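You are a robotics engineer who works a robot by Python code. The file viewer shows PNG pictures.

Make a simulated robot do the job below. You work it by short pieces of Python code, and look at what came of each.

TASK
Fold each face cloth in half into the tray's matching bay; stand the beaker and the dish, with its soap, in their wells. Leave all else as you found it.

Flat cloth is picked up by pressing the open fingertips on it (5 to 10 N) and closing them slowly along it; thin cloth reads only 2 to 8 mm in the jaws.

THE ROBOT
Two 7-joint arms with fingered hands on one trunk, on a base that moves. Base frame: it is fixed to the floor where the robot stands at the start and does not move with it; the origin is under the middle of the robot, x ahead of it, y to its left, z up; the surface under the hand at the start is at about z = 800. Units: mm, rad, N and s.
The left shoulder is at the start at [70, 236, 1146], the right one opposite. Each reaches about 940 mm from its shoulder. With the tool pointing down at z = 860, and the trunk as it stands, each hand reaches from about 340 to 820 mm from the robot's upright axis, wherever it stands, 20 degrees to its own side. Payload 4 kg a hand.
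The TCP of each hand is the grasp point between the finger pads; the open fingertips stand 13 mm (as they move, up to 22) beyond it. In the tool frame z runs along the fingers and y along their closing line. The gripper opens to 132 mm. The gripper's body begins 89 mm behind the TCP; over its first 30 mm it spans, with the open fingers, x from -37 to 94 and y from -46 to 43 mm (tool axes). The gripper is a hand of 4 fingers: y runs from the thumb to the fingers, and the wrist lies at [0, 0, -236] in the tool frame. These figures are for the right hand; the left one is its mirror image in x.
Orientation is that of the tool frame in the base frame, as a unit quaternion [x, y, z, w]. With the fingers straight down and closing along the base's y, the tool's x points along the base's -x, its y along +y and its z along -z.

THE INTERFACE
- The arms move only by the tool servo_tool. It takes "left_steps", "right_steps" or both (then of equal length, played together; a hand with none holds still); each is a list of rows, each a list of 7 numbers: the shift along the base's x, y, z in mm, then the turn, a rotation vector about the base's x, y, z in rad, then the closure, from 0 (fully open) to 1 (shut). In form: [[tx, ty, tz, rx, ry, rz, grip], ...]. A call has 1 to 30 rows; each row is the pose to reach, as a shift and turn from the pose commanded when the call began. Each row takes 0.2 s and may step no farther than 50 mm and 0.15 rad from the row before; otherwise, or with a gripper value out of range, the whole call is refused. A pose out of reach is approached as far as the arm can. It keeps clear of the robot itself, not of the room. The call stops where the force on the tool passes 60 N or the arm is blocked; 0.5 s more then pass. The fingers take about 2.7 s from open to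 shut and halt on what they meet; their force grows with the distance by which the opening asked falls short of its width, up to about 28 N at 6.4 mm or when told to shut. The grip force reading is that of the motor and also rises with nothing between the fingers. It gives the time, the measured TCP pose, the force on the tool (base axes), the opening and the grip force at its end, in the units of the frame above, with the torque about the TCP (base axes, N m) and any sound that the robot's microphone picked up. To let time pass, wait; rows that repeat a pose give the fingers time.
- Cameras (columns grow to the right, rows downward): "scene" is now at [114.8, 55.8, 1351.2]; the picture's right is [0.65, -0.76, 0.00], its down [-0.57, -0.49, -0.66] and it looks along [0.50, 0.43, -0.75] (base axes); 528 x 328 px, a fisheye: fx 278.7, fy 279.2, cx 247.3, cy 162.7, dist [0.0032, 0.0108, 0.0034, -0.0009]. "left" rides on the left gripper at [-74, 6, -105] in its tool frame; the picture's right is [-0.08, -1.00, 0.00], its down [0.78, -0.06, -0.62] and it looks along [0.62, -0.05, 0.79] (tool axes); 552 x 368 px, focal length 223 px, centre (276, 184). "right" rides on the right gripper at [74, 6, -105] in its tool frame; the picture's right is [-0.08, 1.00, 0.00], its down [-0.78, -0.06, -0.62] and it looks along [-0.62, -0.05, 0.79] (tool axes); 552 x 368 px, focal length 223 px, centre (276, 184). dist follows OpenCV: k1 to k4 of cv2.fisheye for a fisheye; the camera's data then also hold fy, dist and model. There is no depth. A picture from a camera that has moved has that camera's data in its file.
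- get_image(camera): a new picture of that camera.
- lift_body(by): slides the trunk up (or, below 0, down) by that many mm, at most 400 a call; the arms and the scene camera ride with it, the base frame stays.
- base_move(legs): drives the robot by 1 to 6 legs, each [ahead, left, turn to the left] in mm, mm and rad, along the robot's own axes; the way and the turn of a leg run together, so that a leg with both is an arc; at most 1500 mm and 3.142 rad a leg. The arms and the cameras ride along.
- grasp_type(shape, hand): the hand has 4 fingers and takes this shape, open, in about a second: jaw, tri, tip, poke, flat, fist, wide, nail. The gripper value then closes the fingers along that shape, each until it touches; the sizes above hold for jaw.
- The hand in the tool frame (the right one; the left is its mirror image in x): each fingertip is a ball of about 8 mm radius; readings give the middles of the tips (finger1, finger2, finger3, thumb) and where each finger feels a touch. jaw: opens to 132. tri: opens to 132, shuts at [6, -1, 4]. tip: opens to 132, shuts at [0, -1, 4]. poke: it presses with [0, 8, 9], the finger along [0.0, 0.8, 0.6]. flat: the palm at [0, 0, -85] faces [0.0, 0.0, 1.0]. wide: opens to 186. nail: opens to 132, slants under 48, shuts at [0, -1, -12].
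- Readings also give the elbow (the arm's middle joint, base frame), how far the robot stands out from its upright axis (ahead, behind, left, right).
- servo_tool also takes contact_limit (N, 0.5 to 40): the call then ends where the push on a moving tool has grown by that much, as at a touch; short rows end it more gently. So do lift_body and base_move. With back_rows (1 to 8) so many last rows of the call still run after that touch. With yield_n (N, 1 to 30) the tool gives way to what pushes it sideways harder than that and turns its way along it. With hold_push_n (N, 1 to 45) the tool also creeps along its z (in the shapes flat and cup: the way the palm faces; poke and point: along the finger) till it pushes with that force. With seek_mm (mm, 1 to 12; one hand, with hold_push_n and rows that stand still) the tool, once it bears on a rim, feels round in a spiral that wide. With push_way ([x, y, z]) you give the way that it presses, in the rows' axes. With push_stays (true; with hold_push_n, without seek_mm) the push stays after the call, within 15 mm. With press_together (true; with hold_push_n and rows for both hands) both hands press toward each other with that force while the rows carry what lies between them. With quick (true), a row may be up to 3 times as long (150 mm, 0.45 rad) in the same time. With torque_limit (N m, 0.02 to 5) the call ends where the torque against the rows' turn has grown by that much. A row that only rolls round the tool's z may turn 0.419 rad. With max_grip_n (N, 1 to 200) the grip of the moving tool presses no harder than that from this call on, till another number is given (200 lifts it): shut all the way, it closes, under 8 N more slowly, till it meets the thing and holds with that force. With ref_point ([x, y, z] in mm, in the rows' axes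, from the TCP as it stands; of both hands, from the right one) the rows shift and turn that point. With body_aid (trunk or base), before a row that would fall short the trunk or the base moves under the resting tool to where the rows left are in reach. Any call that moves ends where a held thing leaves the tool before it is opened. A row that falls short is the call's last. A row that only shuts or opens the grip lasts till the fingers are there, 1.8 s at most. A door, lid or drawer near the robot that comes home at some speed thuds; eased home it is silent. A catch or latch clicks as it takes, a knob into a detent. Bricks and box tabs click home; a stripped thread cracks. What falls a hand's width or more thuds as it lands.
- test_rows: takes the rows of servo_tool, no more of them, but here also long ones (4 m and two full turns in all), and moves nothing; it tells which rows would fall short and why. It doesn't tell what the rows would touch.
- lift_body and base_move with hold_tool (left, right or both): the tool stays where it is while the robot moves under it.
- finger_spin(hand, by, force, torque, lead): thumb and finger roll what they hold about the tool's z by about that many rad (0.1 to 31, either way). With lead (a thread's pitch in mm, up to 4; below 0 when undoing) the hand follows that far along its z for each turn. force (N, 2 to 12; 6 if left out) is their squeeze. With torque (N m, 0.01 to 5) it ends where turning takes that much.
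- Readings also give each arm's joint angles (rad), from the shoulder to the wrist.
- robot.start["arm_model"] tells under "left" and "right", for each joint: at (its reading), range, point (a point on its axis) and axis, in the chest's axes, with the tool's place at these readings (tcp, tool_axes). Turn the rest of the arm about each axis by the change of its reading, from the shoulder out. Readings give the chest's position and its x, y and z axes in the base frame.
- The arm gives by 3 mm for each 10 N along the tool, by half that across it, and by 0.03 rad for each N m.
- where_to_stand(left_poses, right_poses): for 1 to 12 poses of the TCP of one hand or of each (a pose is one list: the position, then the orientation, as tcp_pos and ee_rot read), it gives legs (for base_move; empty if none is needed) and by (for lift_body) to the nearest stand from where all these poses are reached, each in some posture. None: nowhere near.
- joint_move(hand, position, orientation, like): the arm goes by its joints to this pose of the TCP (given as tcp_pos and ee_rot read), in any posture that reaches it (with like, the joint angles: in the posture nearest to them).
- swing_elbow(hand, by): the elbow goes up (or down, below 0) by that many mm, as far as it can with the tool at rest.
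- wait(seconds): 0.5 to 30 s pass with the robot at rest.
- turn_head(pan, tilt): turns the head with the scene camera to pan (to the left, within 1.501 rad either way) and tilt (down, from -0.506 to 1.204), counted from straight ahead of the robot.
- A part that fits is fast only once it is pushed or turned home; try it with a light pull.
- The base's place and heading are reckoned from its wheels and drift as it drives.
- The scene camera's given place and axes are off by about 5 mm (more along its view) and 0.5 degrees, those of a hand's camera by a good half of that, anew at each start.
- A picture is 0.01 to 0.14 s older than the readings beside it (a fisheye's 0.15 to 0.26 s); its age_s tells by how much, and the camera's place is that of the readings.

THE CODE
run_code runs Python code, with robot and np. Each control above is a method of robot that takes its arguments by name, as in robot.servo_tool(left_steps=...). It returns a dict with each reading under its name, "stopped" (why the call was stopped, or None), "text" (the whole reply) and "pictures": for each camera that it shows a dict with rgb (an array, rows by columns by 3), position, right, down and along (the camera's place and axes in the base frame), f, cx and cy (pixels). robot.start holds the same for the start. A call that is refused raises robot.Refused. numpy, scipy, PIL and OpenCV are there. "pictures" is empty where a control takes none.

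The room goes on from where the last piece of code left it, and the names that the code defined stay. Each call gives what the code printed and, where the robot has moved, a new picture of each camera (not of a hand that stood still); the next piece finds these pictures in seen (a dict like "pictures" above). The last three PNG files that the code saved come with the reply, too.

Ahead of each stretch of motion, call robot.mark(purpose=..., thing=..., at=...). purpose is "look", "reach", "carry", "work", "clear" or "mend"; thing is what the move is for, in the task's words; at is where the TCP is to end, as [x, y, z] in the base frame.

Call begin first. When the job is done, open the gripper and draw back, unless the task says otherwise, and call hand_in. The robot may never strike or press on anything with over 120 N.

Request:
begin()

```text
The code runs in /workdir/runs/start0.
time_s: 0.0
left_tcp_pos: [241.3, 748.2, 1059.9]
left_ee_rot: [0.0, 1.0, -0.001, 0.0]
left_contact_force: [-0.4, 0.2, 0.3]
left_moment: [0.0, -0.04, 0.0]
left_grip_width: 131.7
left_grasp_force: 0.0
left_shape: jaw
left_fingertips: [[-22.4, 73.5, 5.3], [-0.6, 74.0, 5.8], [23.3, 74.7, 5.5], [-0.7, -76.6, 4.0]]
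left_joint angles: [0.166, 2.299, -0.665, 1.278, -1.393, 0.806, 2.611]
left_elbow: [57.3, 507.7, 1362.0]
right_tcp_pos: [476.0, 94.5, 995.3]
right_ee_rot: [0.0, 1.0, -0.001, -0.001]
right_contact_force: [-0.6, 0.8, 0.0]
right_moment: [0.0, 0.02, -0.02]
right_grip_width: 131.9
right_grasp_force: 0.1
right_shape: jaw
right_fingertips: [[23.1, 74.5, 4.8], [0.0, 74.1, 4.6], [-23.3, 73.4, 5.3], [0.0, -74.8, 3.6]]
right_joint angles: [2.084, -0.066, -1.714, 1.445, -1.459, 0.529, 1.504]
right_elbow: [369.9, -181.6, 1312.1]
trunk travel left (down, up): [-625.0, 315.0]
robot x, y, heading: [-4.5, -2.8, 0.001]
stands out: [521.0, 288.0, 832.0, 294.0]
chest position: [3.2, 2.7, 1145.1]
chest axes: [[1.0, 0.0, -0.0025], [0.0, 1.0, -0.0027], [0.0025, 0.0027, 1.0]]
head pan, tilt: [0.703, 0.85]
at 0 s; pictures: scene, right, left
```

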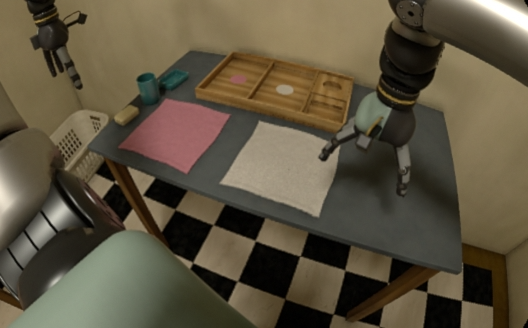

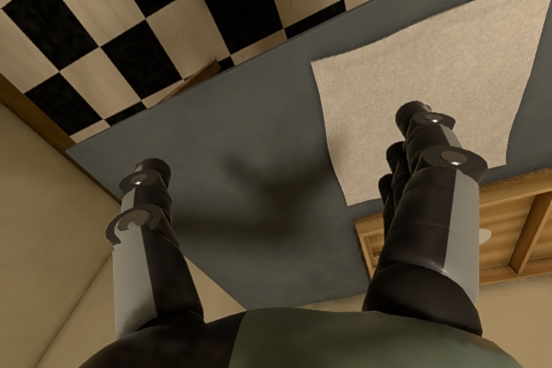

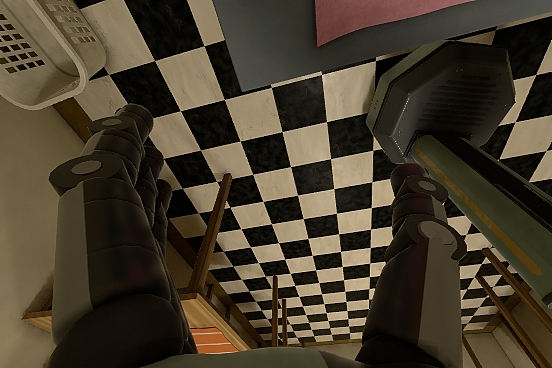

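```python
import numpy as np, cv2
from PIL import Image
print(robot.start.keys())
for k,v in robot.start['pictures'].items():
    print(k,{a:(b if a!='rgb' else b.shape) for a,b in v.items()})
print(robot.start['arm_model'])
def save(img,name,s=3,crop=None):
    if crop: img=img[crop[1]:crop[3],crop[0]:crop[2]]
    im=cv2.resize(np.ascontiguousarray(img),None,fx=s,fy=s,interpolation=cv2.INTER_CUBIC)
    Image.fromarray(im).save(name)
P0=robot.start['pictures']
save(P0['scene']['rgb'],'s0.png',3)
save(P0['scene']['rgb'],'s0c.png',6,(90,30,370,225))
print([m for m in dir(robot) if not m.startswith('_')])
```

```text
dict_keys(['stopped', 'text', 'time_s', 'left_tcp_pos', 'left_ee_rot', 'left_contact_force', 'left_moment', 'left_grip_width', 'left_grasp_force', 'left_shape', 'left_fingertips', 'left_joint angles', 'left_elbow', 'right_tcp_pos', 'right_ee_rot', 'right_contact_force', 'right_moment', 'right_grip_width', 'right_grasp_force', 'right_shape', 'right_fingertips', 'right_joint angles', 'right_elbow', 'trunk travel left (down, up)', 'robot x, y, heading', 'stands out', 'chest position', 'chest axes', 'head pan, tilt', 'pictures', 'arm_model'])
scene {'position': array([ 114.8,   55.8, 1351.2]), 'right': array([ 6.474e-01, -7.622e-01,  4.000e-04]), 'down': array([-0.5738, -0.4878, -0.6579]), 'along': array([ 0.5016,  0.4256, -0.7531]), 'f': 278.7, 'cx': 247.3, 'cy': 162.7, 'fy': 279.2, 'dist': array([ 0.0032,  0.0108,  0.0034, -0.0009]), 'model': 'fisheye', 'age_s': 0.166, 'rgb': (328, 528, 3)}
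right {'position': array([ 402.2,  100.6, 1100.7]), 'right': array([ 0.0782,  0.9969, -0.0022]), 'down': array([ 0.7866, -0.0604,  0.6145]), 'along': array([ 0.6125, -0.0497, -0.7889]), 'f': 223.0, 'cx': 276.0, 'cy': 184.0, 'age_s': 0.032, 'rgb': (368, 552, 3)}
left {'position': array([ 315.3,  754.2, 1164.5]), 'right': array([ 0.078, -0.997,  0.001]), 'down': array([-0.7842, -0.0607,  0.6175]), 'along': array([-0.6156, -0.049 , -0.7866]), 'f': 223.0, 'cx': 276.0, 'cy': 184.0, 'age_s': 0.025, 'rgb': (368, 552, 3)}
{'left': {'at': [0.1665, 2.29877, -0.66514, 1.27723, -1.39277, 0.80617, 2.61014], 'range': [[-1.15192, 2.96706], [-0.40143, 2.56563], [-2.56563, 2.56563], [0.03491, 2.51327], [-1.46608, 1.46608], [-2.00713, 2.00713], [-3.00197, 3.00197]], 'point': [[67.1, 159.2, 0.9], [67.1, 232.4, 1.1], [55.5, 310.0, 69.6], [55.0, 504.0, 219.5], [263.6, 693.4, 209.6], [235.2, 742.4, 155.3], [235.4, 742.7, 100.3]], 'axis': [[0.0, -1.0, -0.0027], [0.9858, -0.0004, 0.1682], [0.1119, -0.7447, -0.6579], [-0.5095, 0.5254, -0.6814], [0.354, -0.5938, -0.7225], [-0.8621, -0.5067, -0.0059], [-0.0044, -0.0041, 1.0]], 'slides': [False, False, False, False, False, False, False], 'tcp': [236.2, 743.4, -81.0], 'tool_axes': [[-1.0, 0.0, -0.0044], [0.0, 1.0, 0.0041], [0.0044, 0.0041, -1.0]]}, 'right': {'at': [2.08462, -0.06685, -1.71461, 1.44426, -1.45979, 0.52953, 1.50395], 'range': [[-1.15192, 2.96706], [-0.40143, 2.56563], [-2.56563, 2.56563], [0.03491, 2.51327], [-1.46608, 1.46608], [-2.00713, 2.00713], [-3.00197, 3.00197]], 'point': [[67.1, -165.3, 0.0], [67.1, -238.6, -0.2], [157.5, -231.8, 51.2], [368.9, -184.8, 166.1], [430.2, 90.2, 156.5], [470.1, 87.8, 89.0], [470.3, 88.0, 34.0]], 'axis': [[0.0, -1.0, -0.0027], [0.4937, 0.0023, -0.8696], [0.8677, 0.0655, 0.4928], [-0.4969, 0.1406, 0.8563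], [0.8591, -0.0596, 0.5083], [0.0668, 0.9978, 0.0042], [0.004, 0.0039, -1.0]], 'slides': [False, False, False, False, False, False, False], 'tcp': [471.0, 88.7, -147.4], 'tool_axes': [[-1.0, 0.0, -0.004], [0.0, 1.0, 0.0039], [0.004, 0.0039, -1.0]]}}
['Refused', 'start']
at 0 s; pictures: s0.png, s0c.png
```

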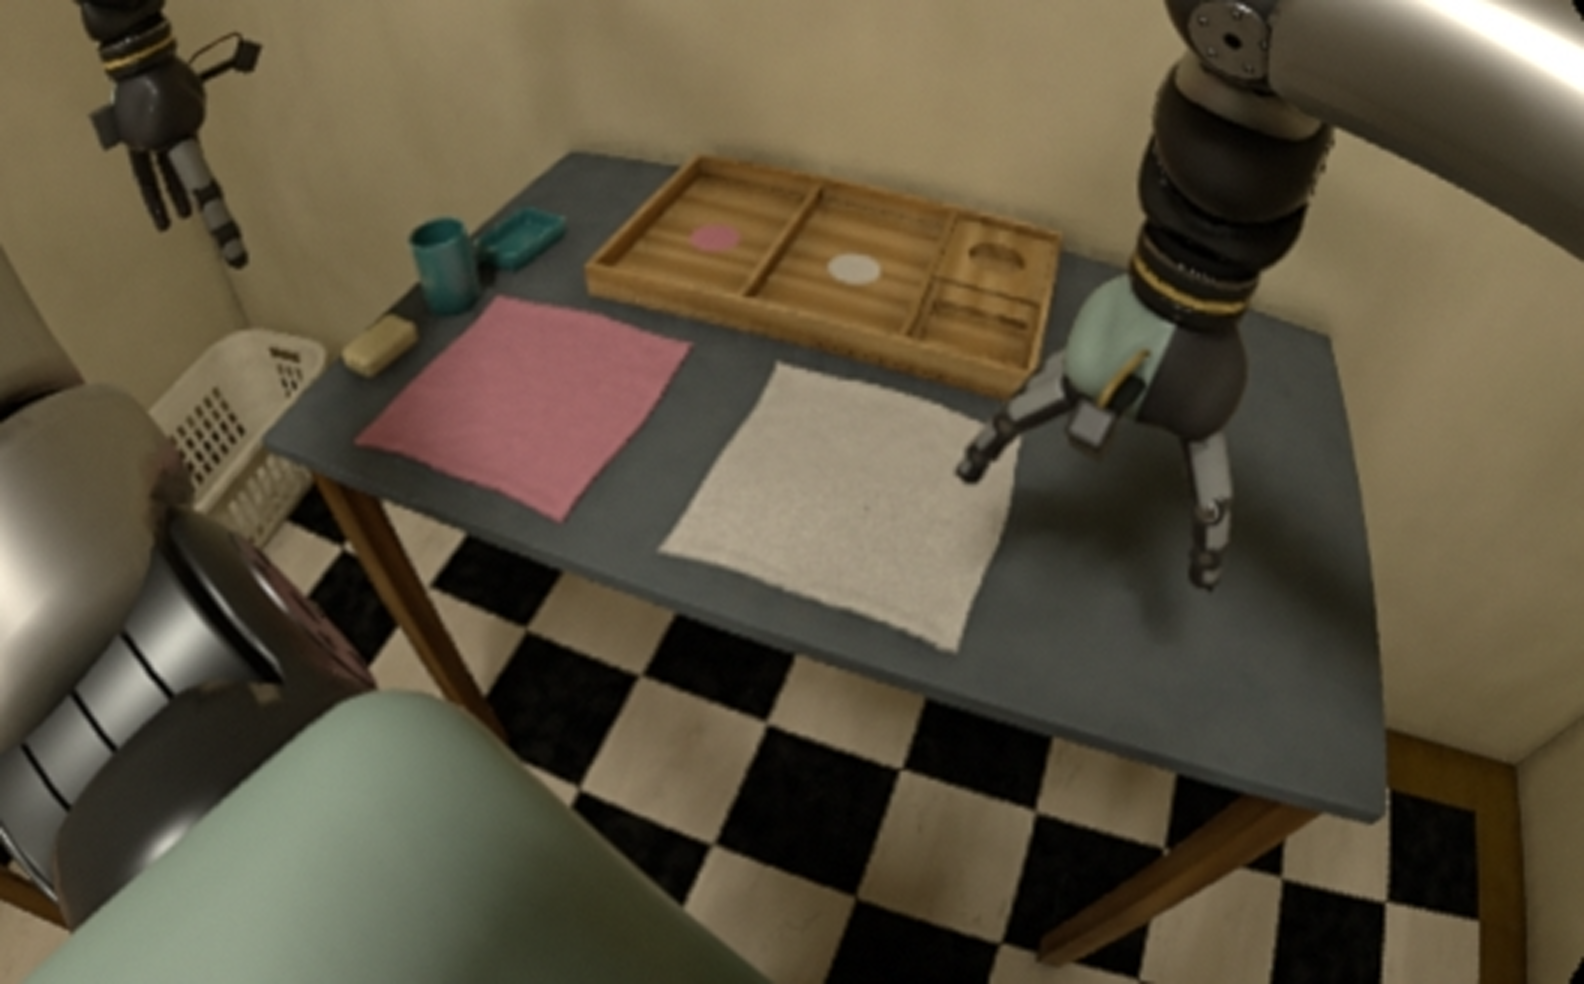

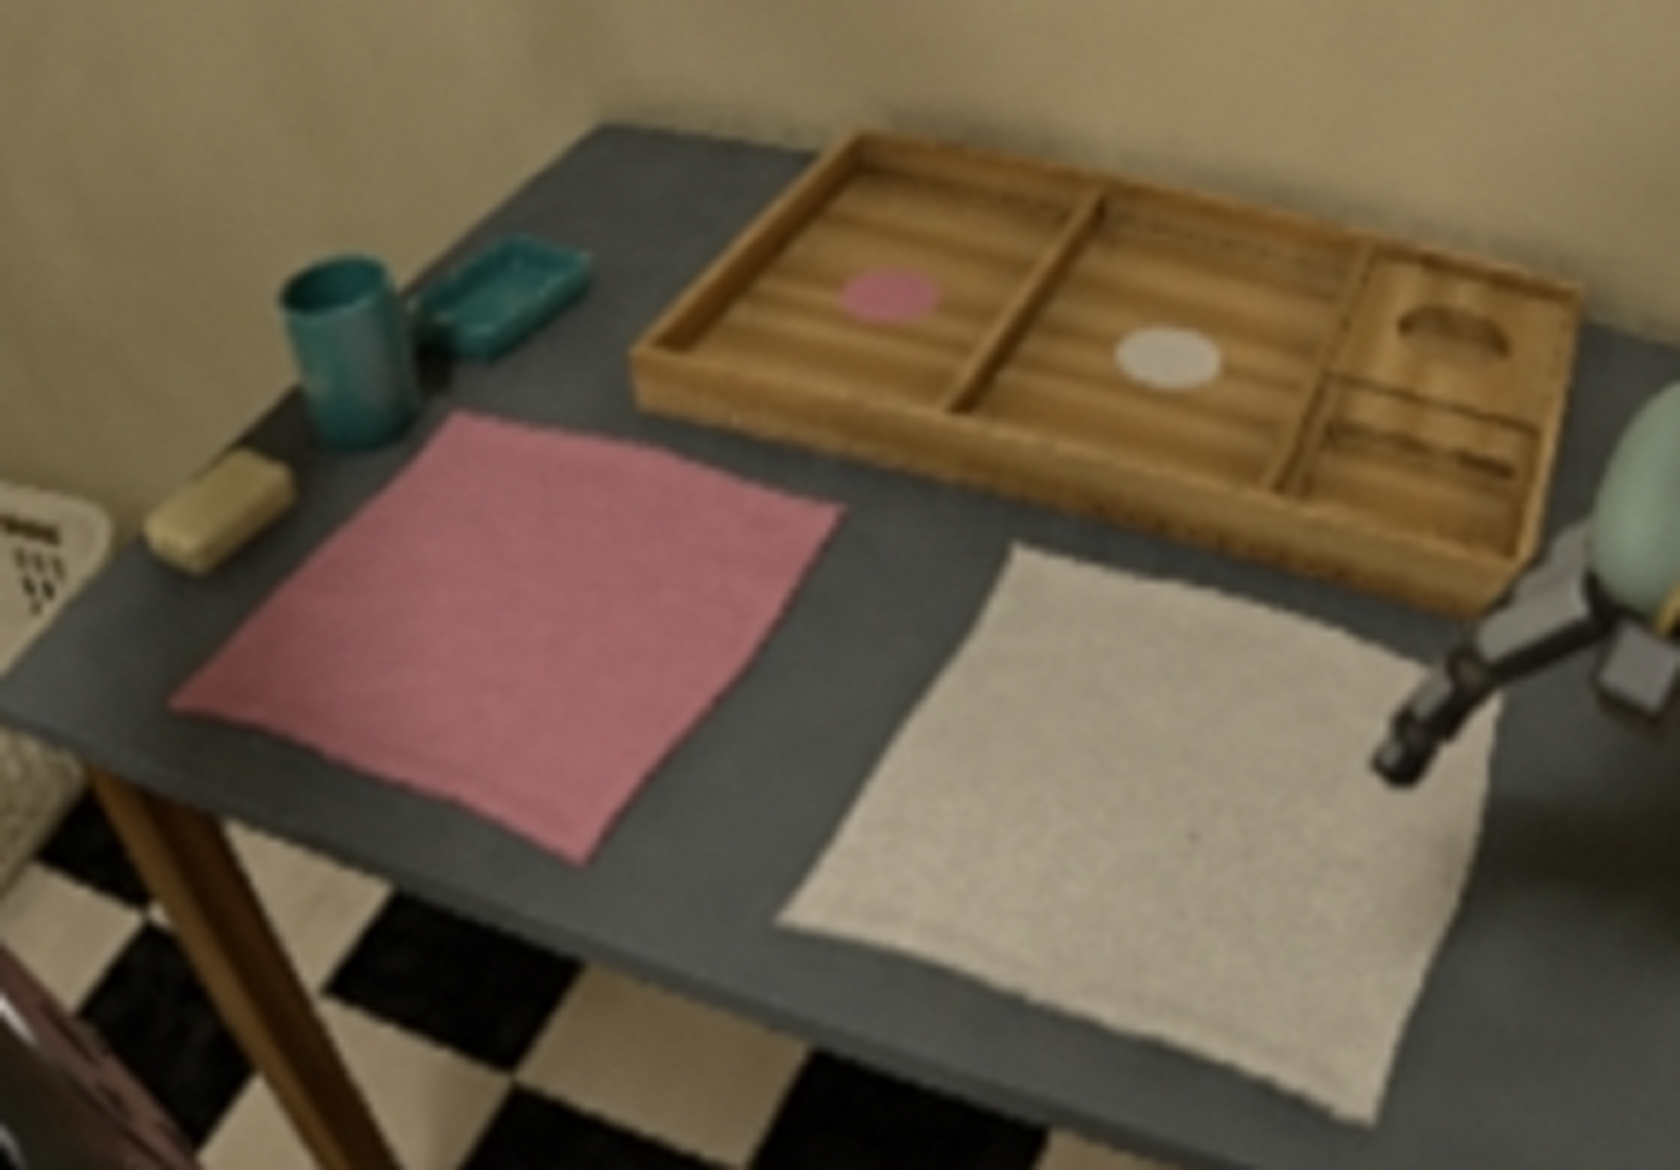

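```python
def proj(c,P):
    P=np.asarray(P,float); d=P-c['position']
    x=d@c['right']; y=d@c['down']; z=d@c['along']
    if c.get('model')=='fisheye':
        r=np.hypot(x,y); th=np.arctan2(r,z); k=c['dist']
        td=th*(1+k[0]*th**2+k[1]*th**4+k[2]*th**6+k[3]*th**8)
        s=td/np.maximum(r,1e-9)
        return np.stack([c['cx']+c['f']*x*s,c['cy']+c['fy']*y*s],-1)
    z=np.where(z>1,z,np.nan)
    return np.stack([c['cx']+c['f']*x/z,c['cy']+c['f']*y/z],-1)
def ray(c,u,v):
    if c.get('model')=='fisheye':
        a=(u-c['cx'])/c['f']; b=(v-c['cy'])/c['fy']; td=np.hypot(a,b); k=c['dist']; th=td
        for _ in range(30):
            th=td/(1+k[0]*th**2+k[1]*th**4+k[2]*th**6+k[3]*th**8)
        d=np.array([a/td*np.sin(th),b/td*np.sin(th),np.cos(th)])
    else:
        d=np.array([(u-c['cx'])/c['f'],(v-c['cy'])/c['f'],1.])
    d=d[0]*c['right']+d[1]*c['down']+d[2]*c['along']
    return d/np.linalg.norm(d)
def bp(c,u,v,z):
    d=ray(c,u,v); t=(z-c['position'][2])/d[2]
    return c['position']+t*d
def tri(obs):
    A=np.zeros((3,3)); b=np.zeros(3)
    for c,u,v in obs:
        d=ray(c,u,v); M=np.eye(3)-np.outer(d,d); A+=M; b+=M@c['position']
    p=np.linalg.solve(A,b)
    return p,[np.round(proj(c,p)-[u,v],1) for c,u,v in obs]
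def ortho(c,z,xr,yr,s=1.5,name=None,grid=50,marks=None):
    # picture: up=+x, left=+y
    xs=np.arange(xr[1],xr[0],-1/s); ys=np.arange(yr[1],yr[0],-1/s)
    X,Y=np.meshgrid(xs,ys,indexing='ij')
    uv=proj(c,np.stack([X,Y,np.full_like(X,z)],-1)); uv=np.nan_to_num(uv,nan=-10).astype(np.float32)
    im=cv2.remap(np.ascontiguousarray(c['rgb']),uv[...,0],uv[...,1],cv2.INTER_CUBIC)
    im=np.ascontiguousarray(im)
    if grid:
        ov=im.copy()
        for x in np.arange(np.ceil(xr[0]/grid)*grid,xr[1],grid):
            r=int(round((xr[1]-x)*s)); cv2.line(ov,(0,r),(im.shape[1],r),(255,255,0),1); cv2.putText(im,str(int(x)),(2,r-2),0,0.45,(255,255,255),1);cv2.putText(ov,str(int(x)),(2,r-2),0,0.45,(255,255,255),1)
        for y in np.arange(np.ceil(yr[0]/grid)*grid,yr[1],grid):
            q=int(round((yr[1]-y)*s)); cv2.line(ov,(q,0),(q,im.shape[0]),(255,255,0),1); cv2.putText(im,str(int(y)),(q+2,12),0,0.45,(255,255,255),1);cv2.putText(ov,str(int(y)),(q+2,12),0,0.45,(255,255,255),1)
        im=cv2.addWeighted(im,0.75,ov,0.25,0)
    if marks is not None:
        for m in marks:
            cv2.circle(im,(int(round((yr[1]-m[1])*s)),int(round((xr[1]-m[0])*s))),3,(255,0,0),1)
    if name: Image.fromarray(im).save(name)
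    return im
ortho(P0['scene'],800,(150,1000),(-200,1050),1.2,'o1.png')
ortho(P0['right'],800,(150,1000),(-200,1050),1.2,'o2.png')
ortho(P0['left'],800,(150,1000),(-200,1050),1.2,'o3.png')
```

```text
at 0 s; pictures: o1.png, o2.png, o3.png
```

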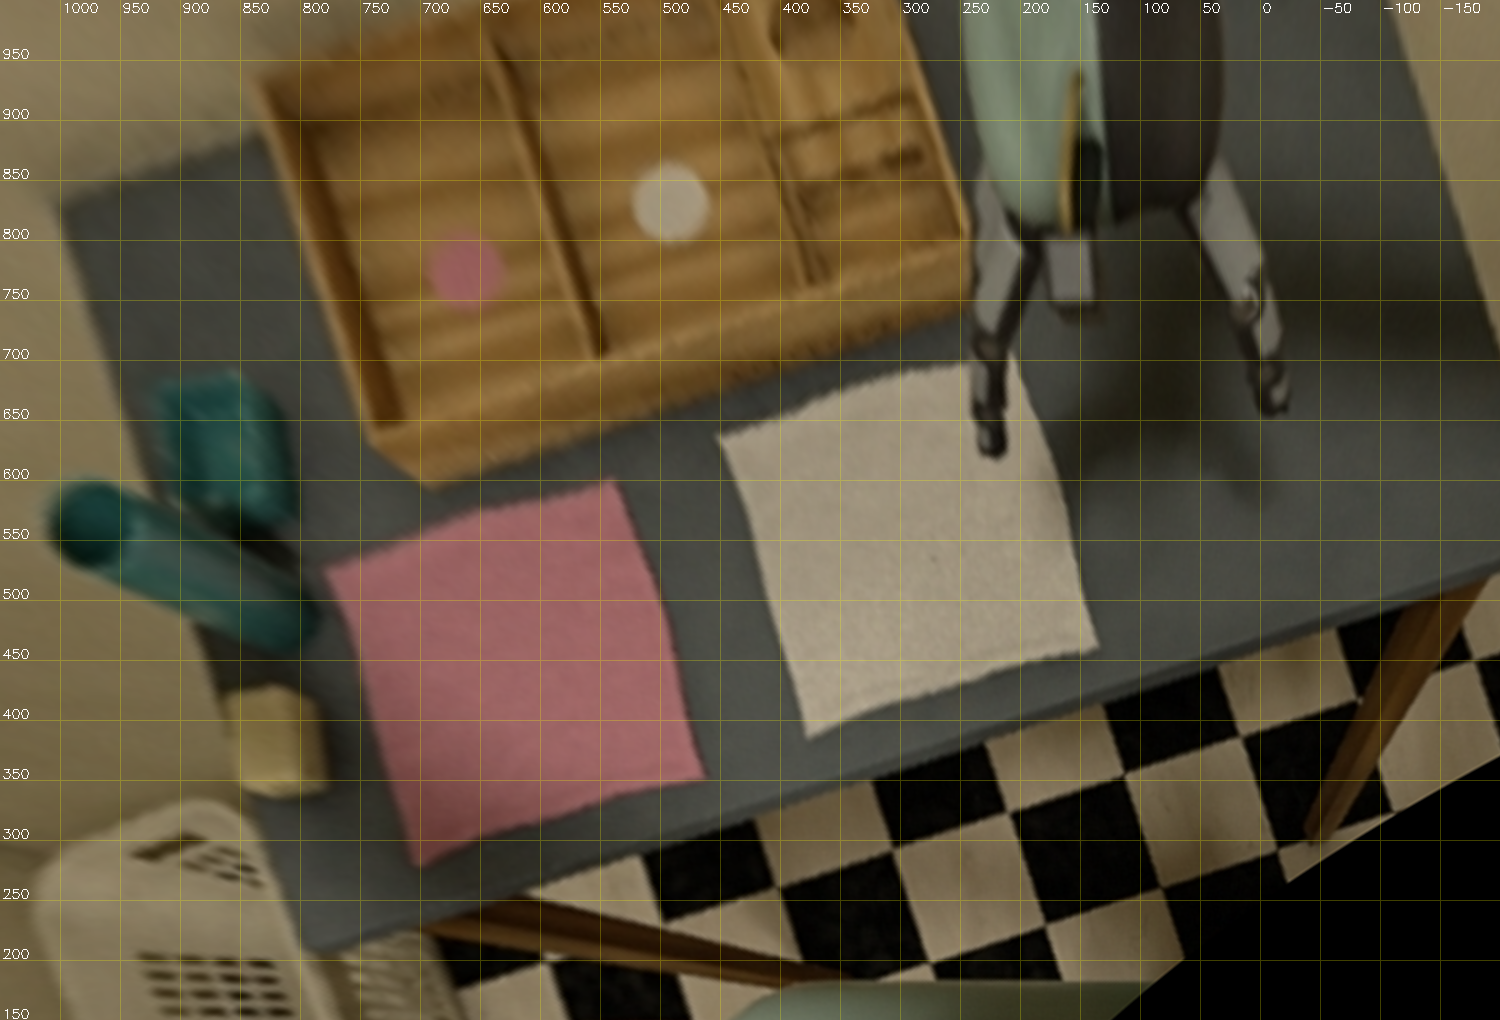

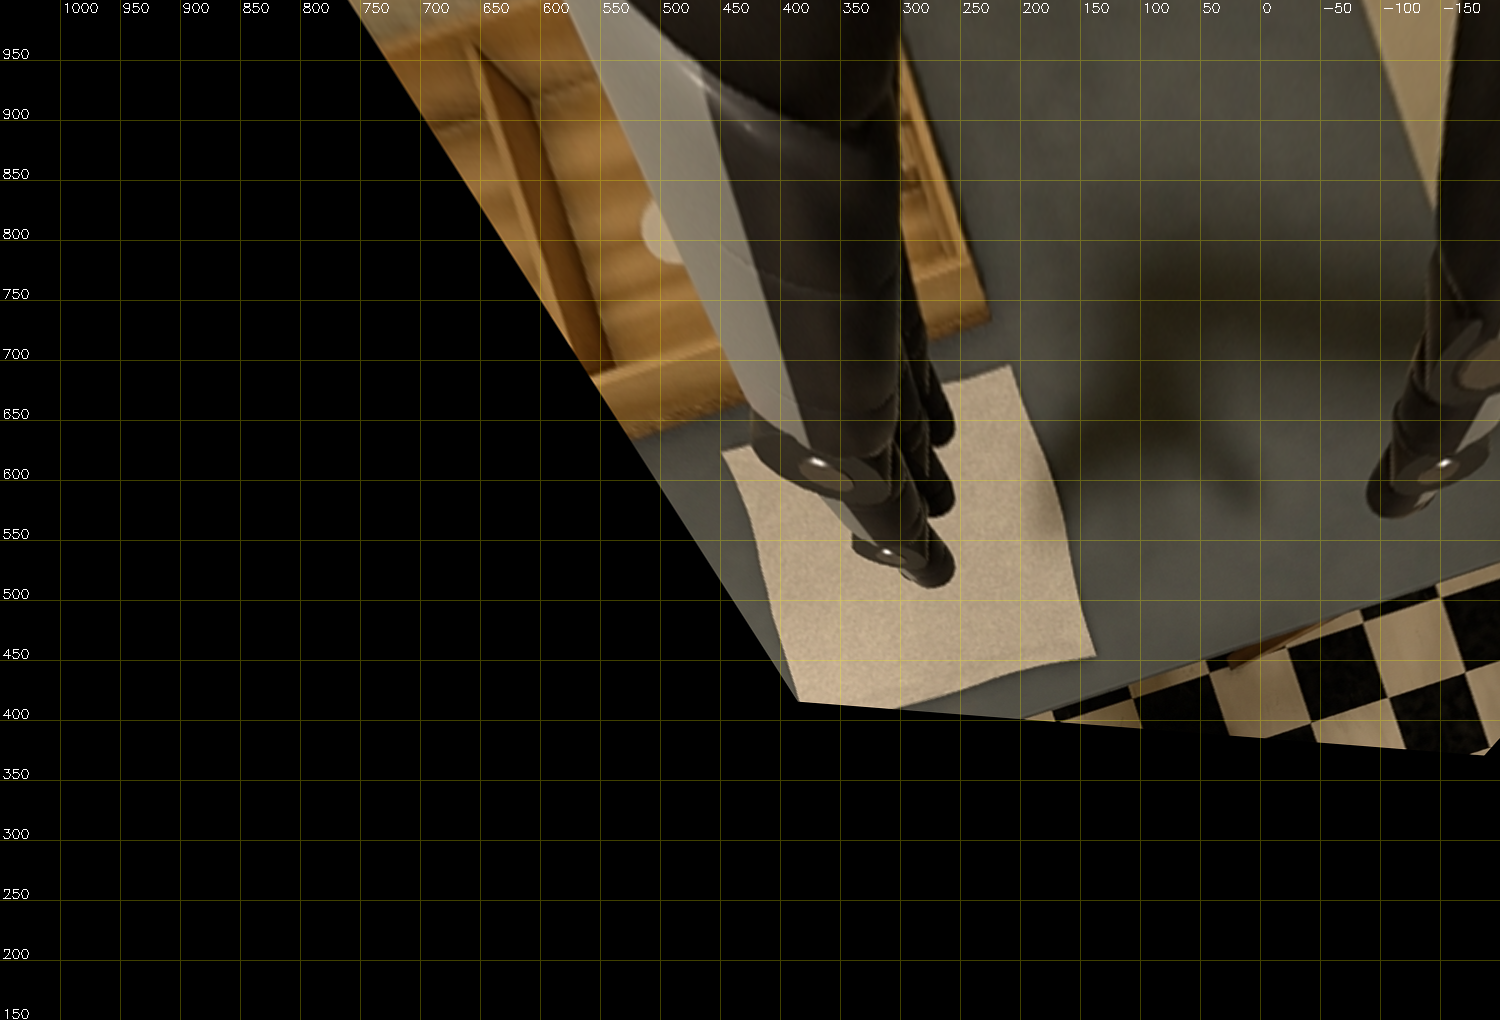

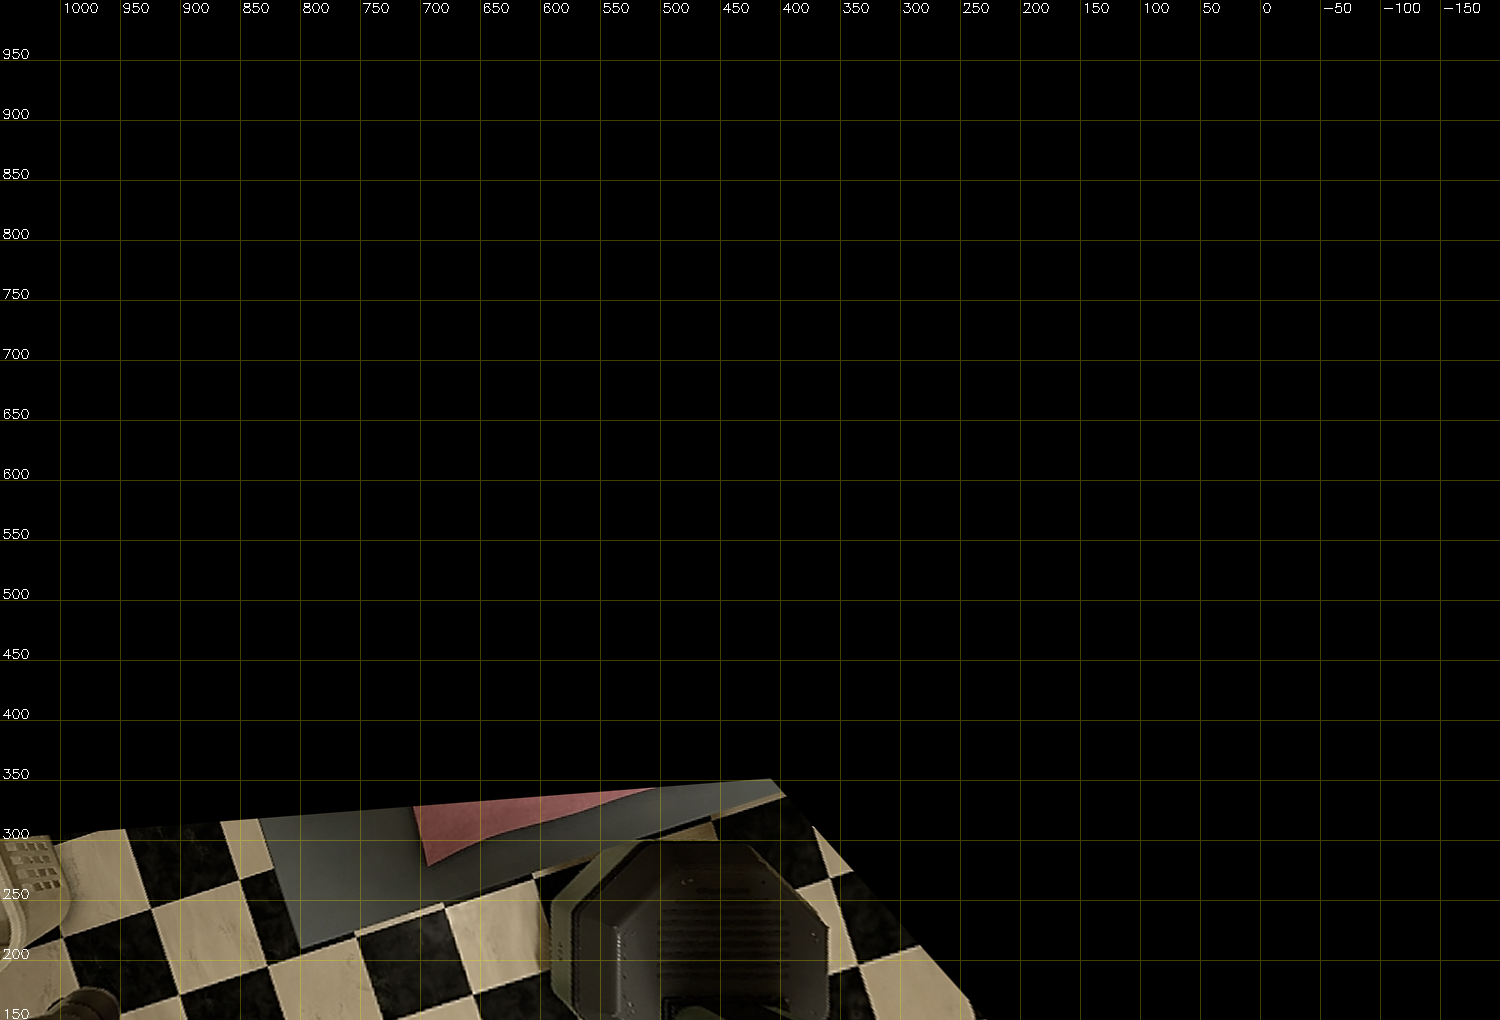

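```python
save(P0['left']['rgb'],'l0.png',3)
save(P0['right']['rgb'],'r0.png',3)
g=(255*(P0['left']['rgb']/255.)**0.5).astype(np.uint8)
save(g,'l0c.png',5,(340,20,552,340))
import time
```

```text
at 0 s; pictures: l0.png, r0.png, l0c.png
```

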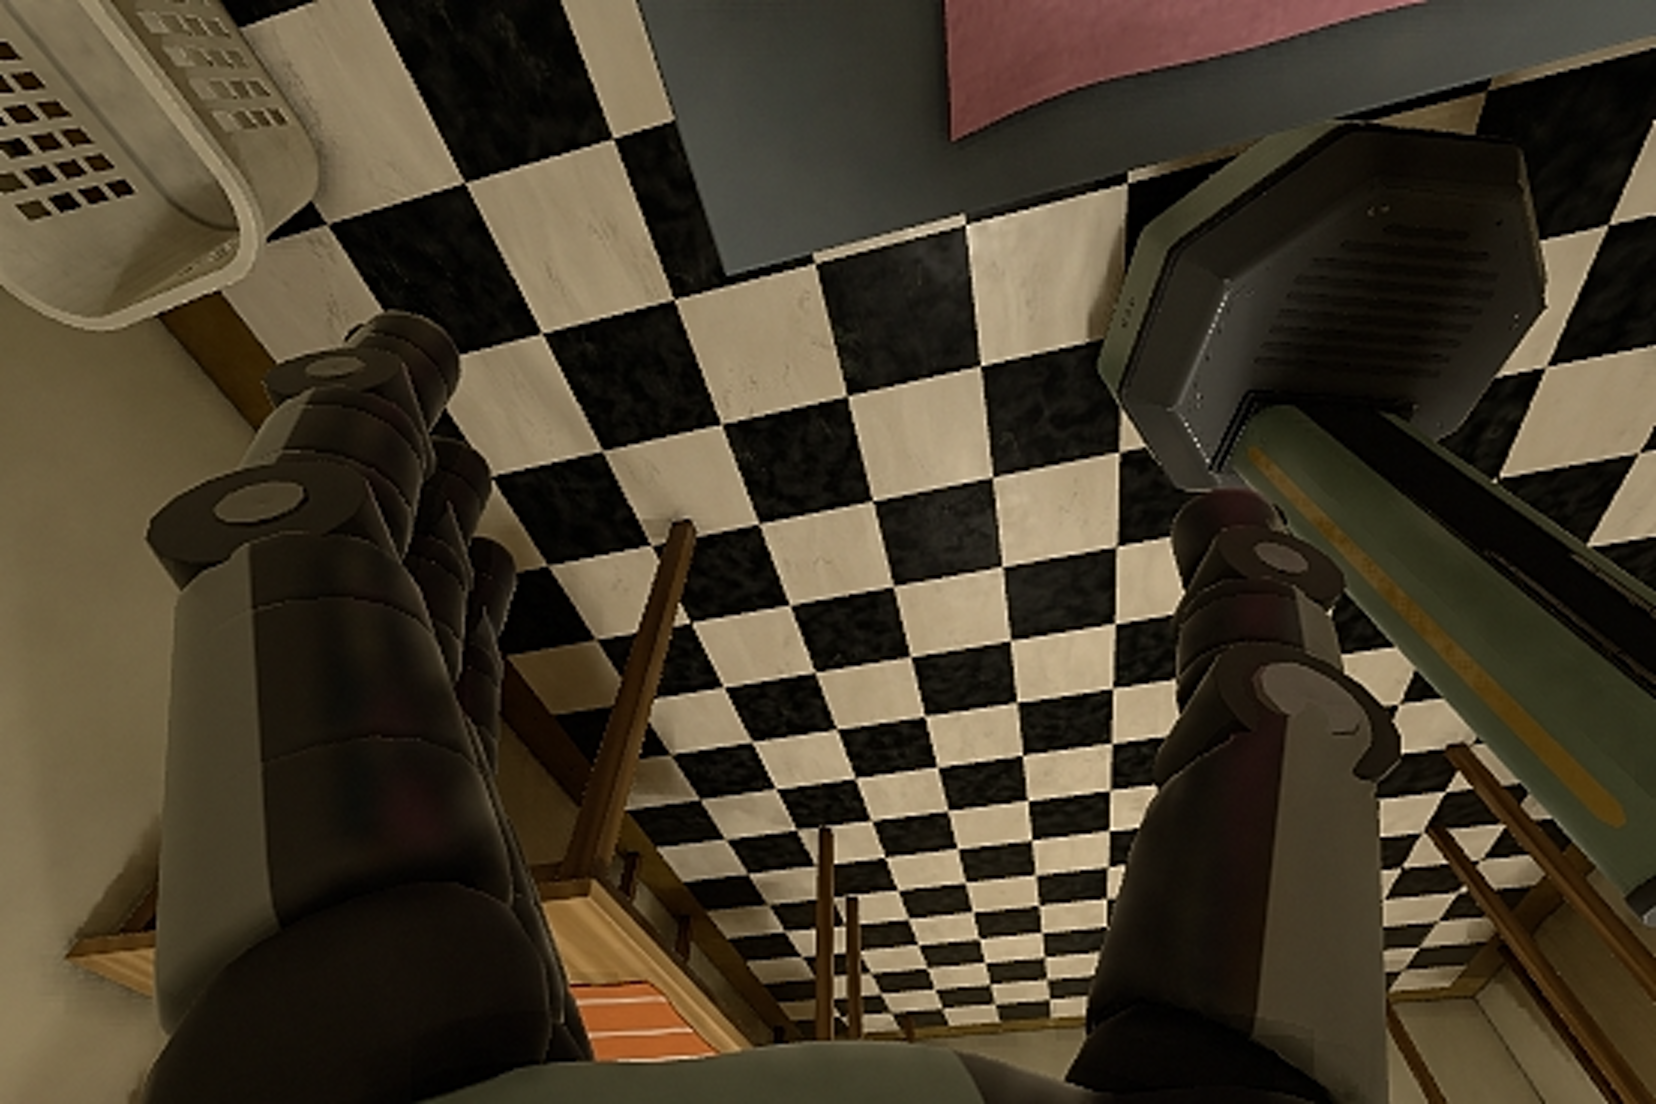

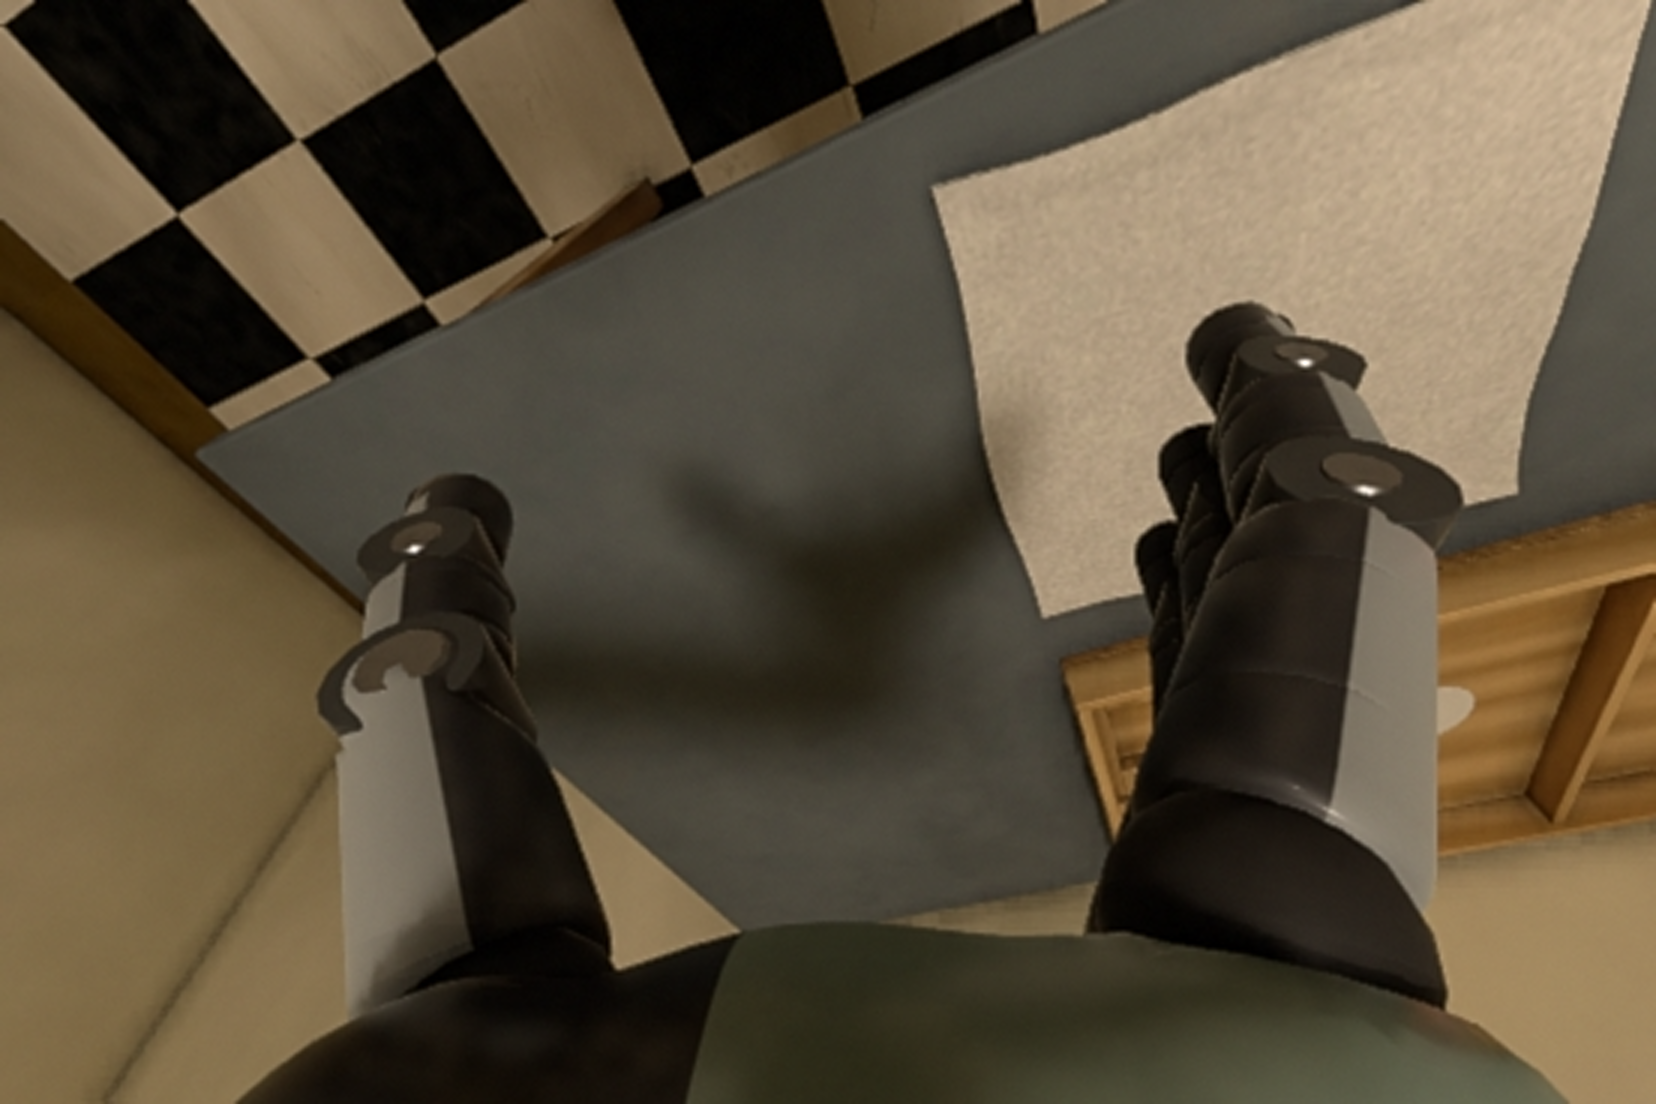

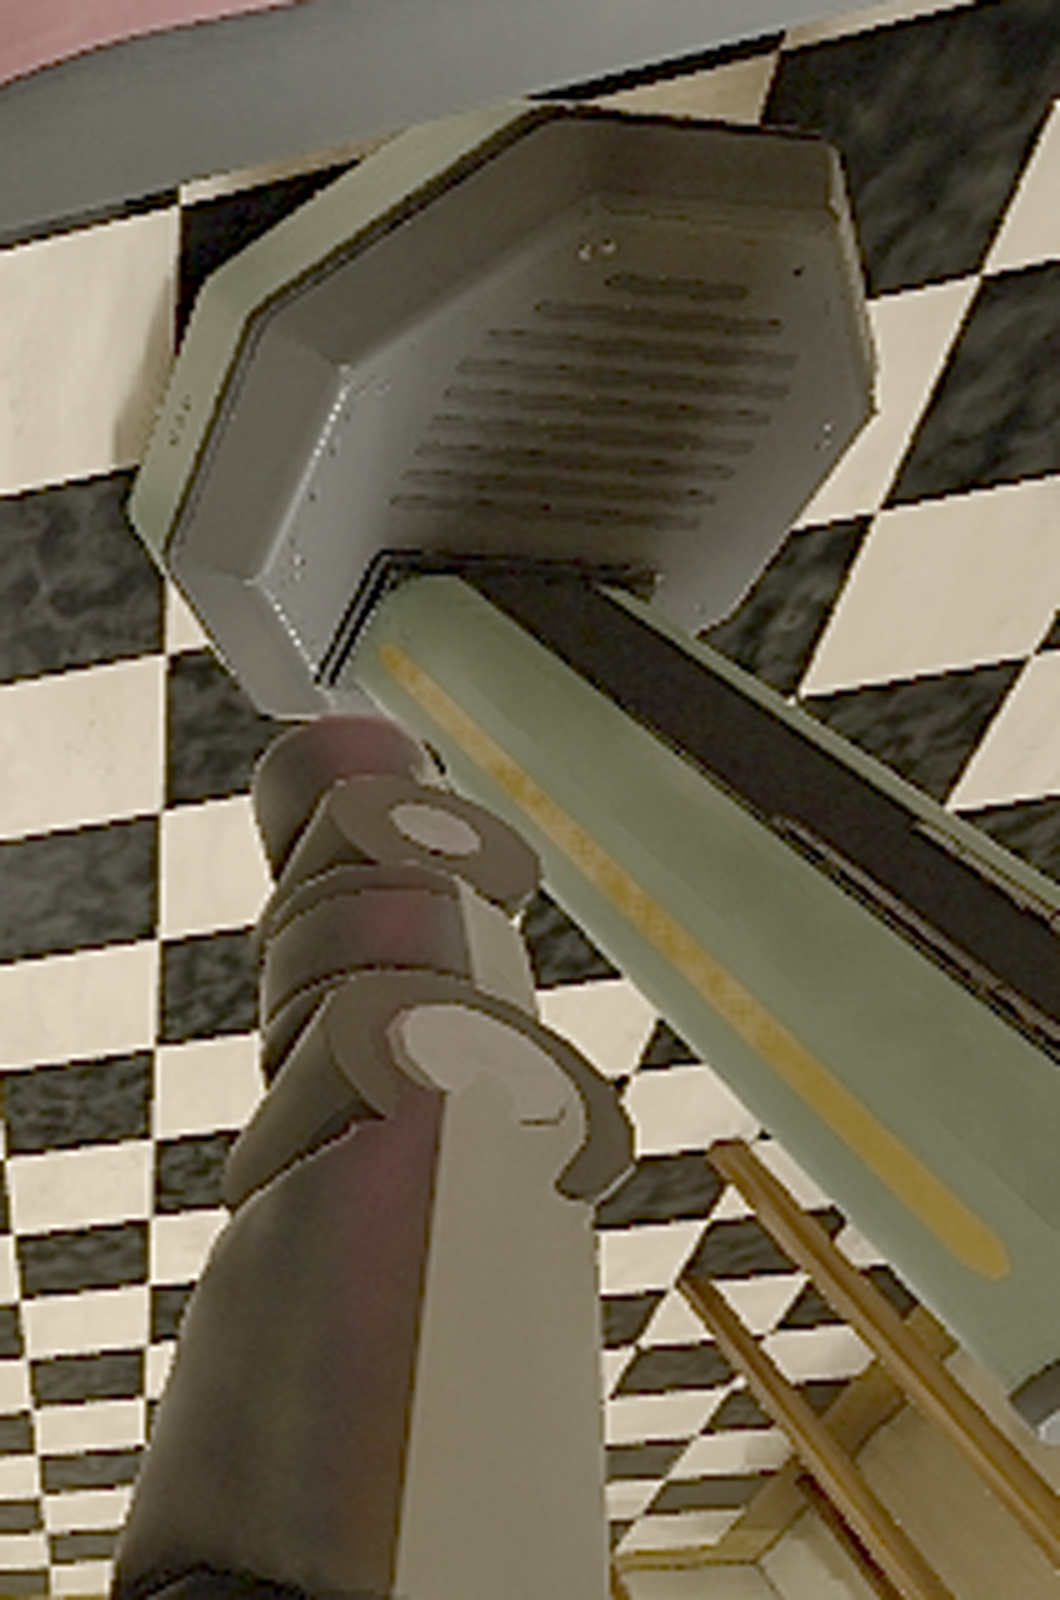

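```python
from scipy.spatial.transform import Rotation as R
from scipy.optimize import least_squares
S=P0['scene'];Rc=P0['right'];Lc=P0['left']
def s6(x,y): return ((x+.5)/6-.5+90,(y+.5)/6-.5+30)
def s3(x,y): return ((x+.5)/3-.5,(y+.5)/3-.5)
print('white NR',tri([(S,*s6(1376,1124)),(Rc,*s3(932,187))]))
print('white FL',tri([(S,*s6(1015,541)),(Rc,*s3(1518,493))]))
print('pink NL',tri([(S,*s6(168,707)),(Lc,*s3(952,141))]))
print('table NR',tri([(S,*s3(1384,812)),(Rc,*s3(196,455))]))
print('table NL',tri([(S,*s3(264,440)),(Lc,*s3(728,275))]))
print('tray FRb',tri([(S,*s6(1472,618)),(Rc,*s3(1061,661))]))
print('tray FRt',tri([(S,*s6(1522,567)),(Rc,*s3(1075,706))]))
print('div near top',tri([(S,*s6(950,410)),(Rc,*s3(1606,588))]))
print('div far top',tri([(S,*s6(1100,187)),(Rc,*s3(1553,822))]))
for z in (200,250,300):
    print(z,[np.round(bp(Lc,*s3(*p),z)) for p in [(1345,125),(1522,145),(1120,395),(1255,395),(1415,405),(1212,468)]])
TH=np.radians(17.9)
U=np.array([np.cos(TH),np.sin(TH),0]);V=np.array([-np.sin(TH),np.cos(TH),0]);Z=np.array([0,0,1.])
def uv(p): return np.round([p@U,p@V,p[2]],1)
for n,p,z in [('tray FL top',(632,350),835),('tray BL top',(855,131),835),('tray BR top',(1583,286),835),('tray FR top',(1522,567),835),('div near',(950,410),832),('div far',(1100,187),832),('div2 near',(1272,485),832),('div2 far',(1370,240),832),('pinkdot',(890,295),808),('whitedot',(1168,357),808),('tray FL bot',(637,410),800),('tray FR bot',(1472,618),800),('beaker well',(1452,335),825),('dish well',(1410,490),825)]:
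    print(n,uv(bp(S,*s6(*p),z)))
```

```text
white NR (array([450.950456  , 132.8747915 , 818.44635812]), [array([-0.7, -0.5]), array([-1.8,  0.2])])
white FL (array([619.43811899, 440.4452086 , 812.65681244]), [array([-0.2,  1.6]), array([1.8, 2.7])])
pink NL (array([277.20912752, 694.68255318, 805.39922611]), [array([ 0.5, -0.2]), array([-0.6,  1.4])])
table NR (array([ 554.32771595, -248.79422098,  793.22429339]), [array([-1.2,  1. ]), array([-1. ,  2.2])])
table NL (array([209.78981212, 798.59120845, 795.76832244]), [array([-0.3,  0. ]), array([ 0.3, -0.7])])
tray FRb (array([932.95446633, 299.04428357, 629.37448092]), [array([-0.2,  1.3]), array([0.7, 1.6])])
tray FRt (array([772.16331961, 235.19303089, 815.54717246]), [array([-1. ,  1.6]), array([0.1, 3. ])])
div near top (array([717.00589221, 565.43262878, 783.68532997]), [array([-0.3,  0.8]), array([0.6, 1.5])])
div far top (array([933.96849669, 622.91646626, 821.22742056]), [array([-0.9,  1.1]), array([-0. ,  2.5])])
200 [array([271., 118., 200.]), array([ 268., -113.,  200.]), array([-95., 270., 200.]), array([-79.,  61., 200.]), array([ -76., -196.,  200.]), array([-211.,   71.,  200.])]
250 [array([274., 151., 250.]), array([271., -68., 250.]), array([-74., 295., 250.]), array([-58.,  97., 250.]), array([ -55., -147.,  250.]), array([-183.,  107.,  250.])]
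300 [array([276., 184., 300.]), array([273., -23., 300.]), array([-52., 320., 300.]), array([-38., 133., 300.]), array([-35., -98., 300.]), array([-156.,  142.,  300.])]
tray FL top [784.2 480.1 835. ]
tray BL top [1079.8  479.1  835. ]
tray BR top [1090.1  -16.7  835. ]
tray FR top [791.  -14.3 835. ]
div near [798.2 293.  832. ]
div far [1071.2  299.7  832. ]
div2 near [803.9 118.5 832. ]
div2 far [1082.2  121.7  832. ]
pinkdot [928.3 386.  808. ]
whitedot [929.4 209.6 808. ]
tray FL bot [775.4 476.3 800. ]
tray FR bot [784.2   2.8 800. ]
beaker well [1004.2   54.6  825. ]
dish well [840.6  51.2 825. ]
at 0 s; pictures: none, as the robot has not moved
```

```python
def yawR(a): return R.from_rotvec([0,0,a])
DOWN=R.from_quat([0,1,0,0])
st=robot.start
def T(u,v,z): return u*U+v*V+z*Z
def emul(stand,p,rot):
    # pose as the robot would have it at 'stand' (u,v,phi), moved to where it stands now
    h=TH+stand[2]; o=T(stand[0],stand[1],0)
    x,y,hh=st['robot x, y, heading']
    Q=yawR(hh-h)
    return Q.apply(p-o)+[x,y,0],Q*rot
def rowsfor(hand,poses,g=0):
    p0=np.array(st[hand+'_tcp_pos']); r0=R.from_quat(st[hand+'_ee_rot'])
    return [list(map(float,[*(p-p0),*((r*r0.inv()).as_rotvec()),g])) for p,r in poses]
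RT=yawR(TH)*DOWN
for stand in [(250,200,np.radians(-25)),(280,200,np.radians(-18)),(300,200,0),(230,260,np.radians(-25))]:
    path=[(0,112,950),(0,112,815),(0,112,980),(330,130,980),(330,260,830),(330,260,950)]
    Lp=[emul(stand,T(700+a,b,c),RT) for a,b,c in path]
    Rp=[emul(stand,T(517+a,b,c),RT) for a,b,c in path]
    r=robot.test_rows(left_steps=rowsfor('left',Lp),right_steps=rowsfor('right',Rp))
    print(stand,r['text'])
print(r.keys())
```

```text
(250, 200, np.float64(-0.4363323129985824)) left hand would fall short: row 1, 2, 3, 4, 5, 6 (row 1: joint 5, 7 at its end (1 is at the shoulder); short by 578.0 mm and 0.384 rad; another posture of the arm reaches the last pose; with body_aid the robot looks for a place from which the rows are in reach)
right hand would fall short: row 4, 5, 6 (row 4: the arm would meet the robot's body; short by 59.0 mm and 0.0 rad; no clear posture reaches the last pose from here; it does with the base 141.0 mm ahead and 141.0 to the left; it does with the tool turned by [0.471, 0.227, 0.0] rad about the base axes; with body_aid the robot looks for a place from which the rows are in reach)
left fingertips at the last pose, as now bent (base frame): [[665.0, 458.0, 945.0], [644.0, 449.0, 945.0], [624.0, 439.0, 945.0], [708.0, 313.0, 946.0]]
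right fingertips at the last pose, as now bent (base frame): [[458.0, 360.0, 946.0], [478.0, 370.0, 946.0], [499.0, 380.0, 946.0], [541.0, 235.0, 946.0]]
(280, 200, np.float64(-0.3141592653589793)) left hand would fall short: row 1, 2, 3, 4, 5, 6 (row 1: joint 5, 7 at its end (1 is at the shoulder); short by 629.0 mm and 0.262 rad; another posture of the arm reaches the last pose; with body_aid the robot looks for a place from which the rows are in reach)
right hand would fall short: row 5, 6 (row 5: the arm would meet the robot's body; short by 112.0 mm and 0.0 rad; no clear posture reaches the last pose from here; it does with the base 71.0 mm ahead and 71.0 to the left; it does with the tool turned by [0.244, 0.087, 0.0] rad about the base axes; with body_aid the robot looks for a place from which the rows are in reach)
left fingertips at the last pose, as now bent (base frame): [[688.0, 364.0, 945.0], [666.0, 357.0, 945.0], [644.0, 350.0, 945.0], [713.0, 214.0, 946.0]]
right fingertips at the last pose, as now bent (base frame): [[470.0, 292.0, 946.0], [492.0, 299.0, 946.0], [514.0, 306.0, 946.0], [538.0, 157.0, 946.0]]
(300, 200, 0) left hand would fall short: row 1, 2, 3, 4, 5, 6 (row 1: joint 5, 7 at its end (1 is at the shoulder); short by 739.0 mm and 0.0 rad; no clear posture reaches the last pose from here; it does with the base 71.0 mm ahead and -71.0 to the left; it does with the tool turned by [-0.524, 0.0, 0.0] rad about the base axes; with body_aid the robot looks for a place from which the rows are in reach)
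right hand would fall short: row 1, 2, 3, 4 (row 1: joint 4 at its end (1 is at the shoulder); short by 70.0 mm and 0.0 rad; another posture of the arm reaches the last pose; with body_aid the robot looks for a place from which the rows are in reach)
left fingertips at the last pose, as now bent (base frame): [[747.0, 132.0, 945.0], [724.0, 132.0, 945.0], [701.0, 131.0, 945.0], [725.0, -18.0, 946.0]]
right fingertips at the last pose, as now bent (base frame): [[518.0, 130.0, 946.0], [541.0, 130.0, 946.0], [564.0, 130.0, 946.0], [541.0, -19.0, 946.0]]
(230, 260, np.float64(-0.4363323129985824)) left hand would fall short: row 1, 2, 3, 4, 5, 6 (row 1: joint 5, 7 at its end (1 is at the shoulder); short by 633.0 mm and 0.384 rad; another posture of the arm reaches the last pose; with body_aid the robot looks for a place from which the rows are in reach)
right hand would fall short: row 4, 5, 6 (row 4: the arm would meet the robot's body; short by 42.0 mm and 0.0 rad; no clear posture reaches the last pose from here; it does with the base 71.0 mm ahead and 71.0 to the left; it does with the tool turned by [0.471, 0.227, 0.0] rad about the base axes; with body_aid the robot looks for a place from which the rows are in reach)
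left fingertips at the last pose, as now bent (base frame): [[709.0, 412.0, 945.0], [688.0, 403.0, 945.0], [667.0, 393.0, 945.0], [751.0, 267.0, 946.0]]
right fingertips at the last pose, as now bent (base frame): [[501.0, 314.0, 946.0], [522.0, 324.0, 946.0], [543.0, 334.0, 946.0], [585.0, 189.0, 946.0]]
dict_keys(['stopped', 'text', 'left hand would fall short', 'right hand would fall short', 'left fingertips at the last pose, as now bent (base frame)', 'right fingertips at the last pose, as now bent (base frame)', 'pictures'])
at 0 s; pictures: scene
```

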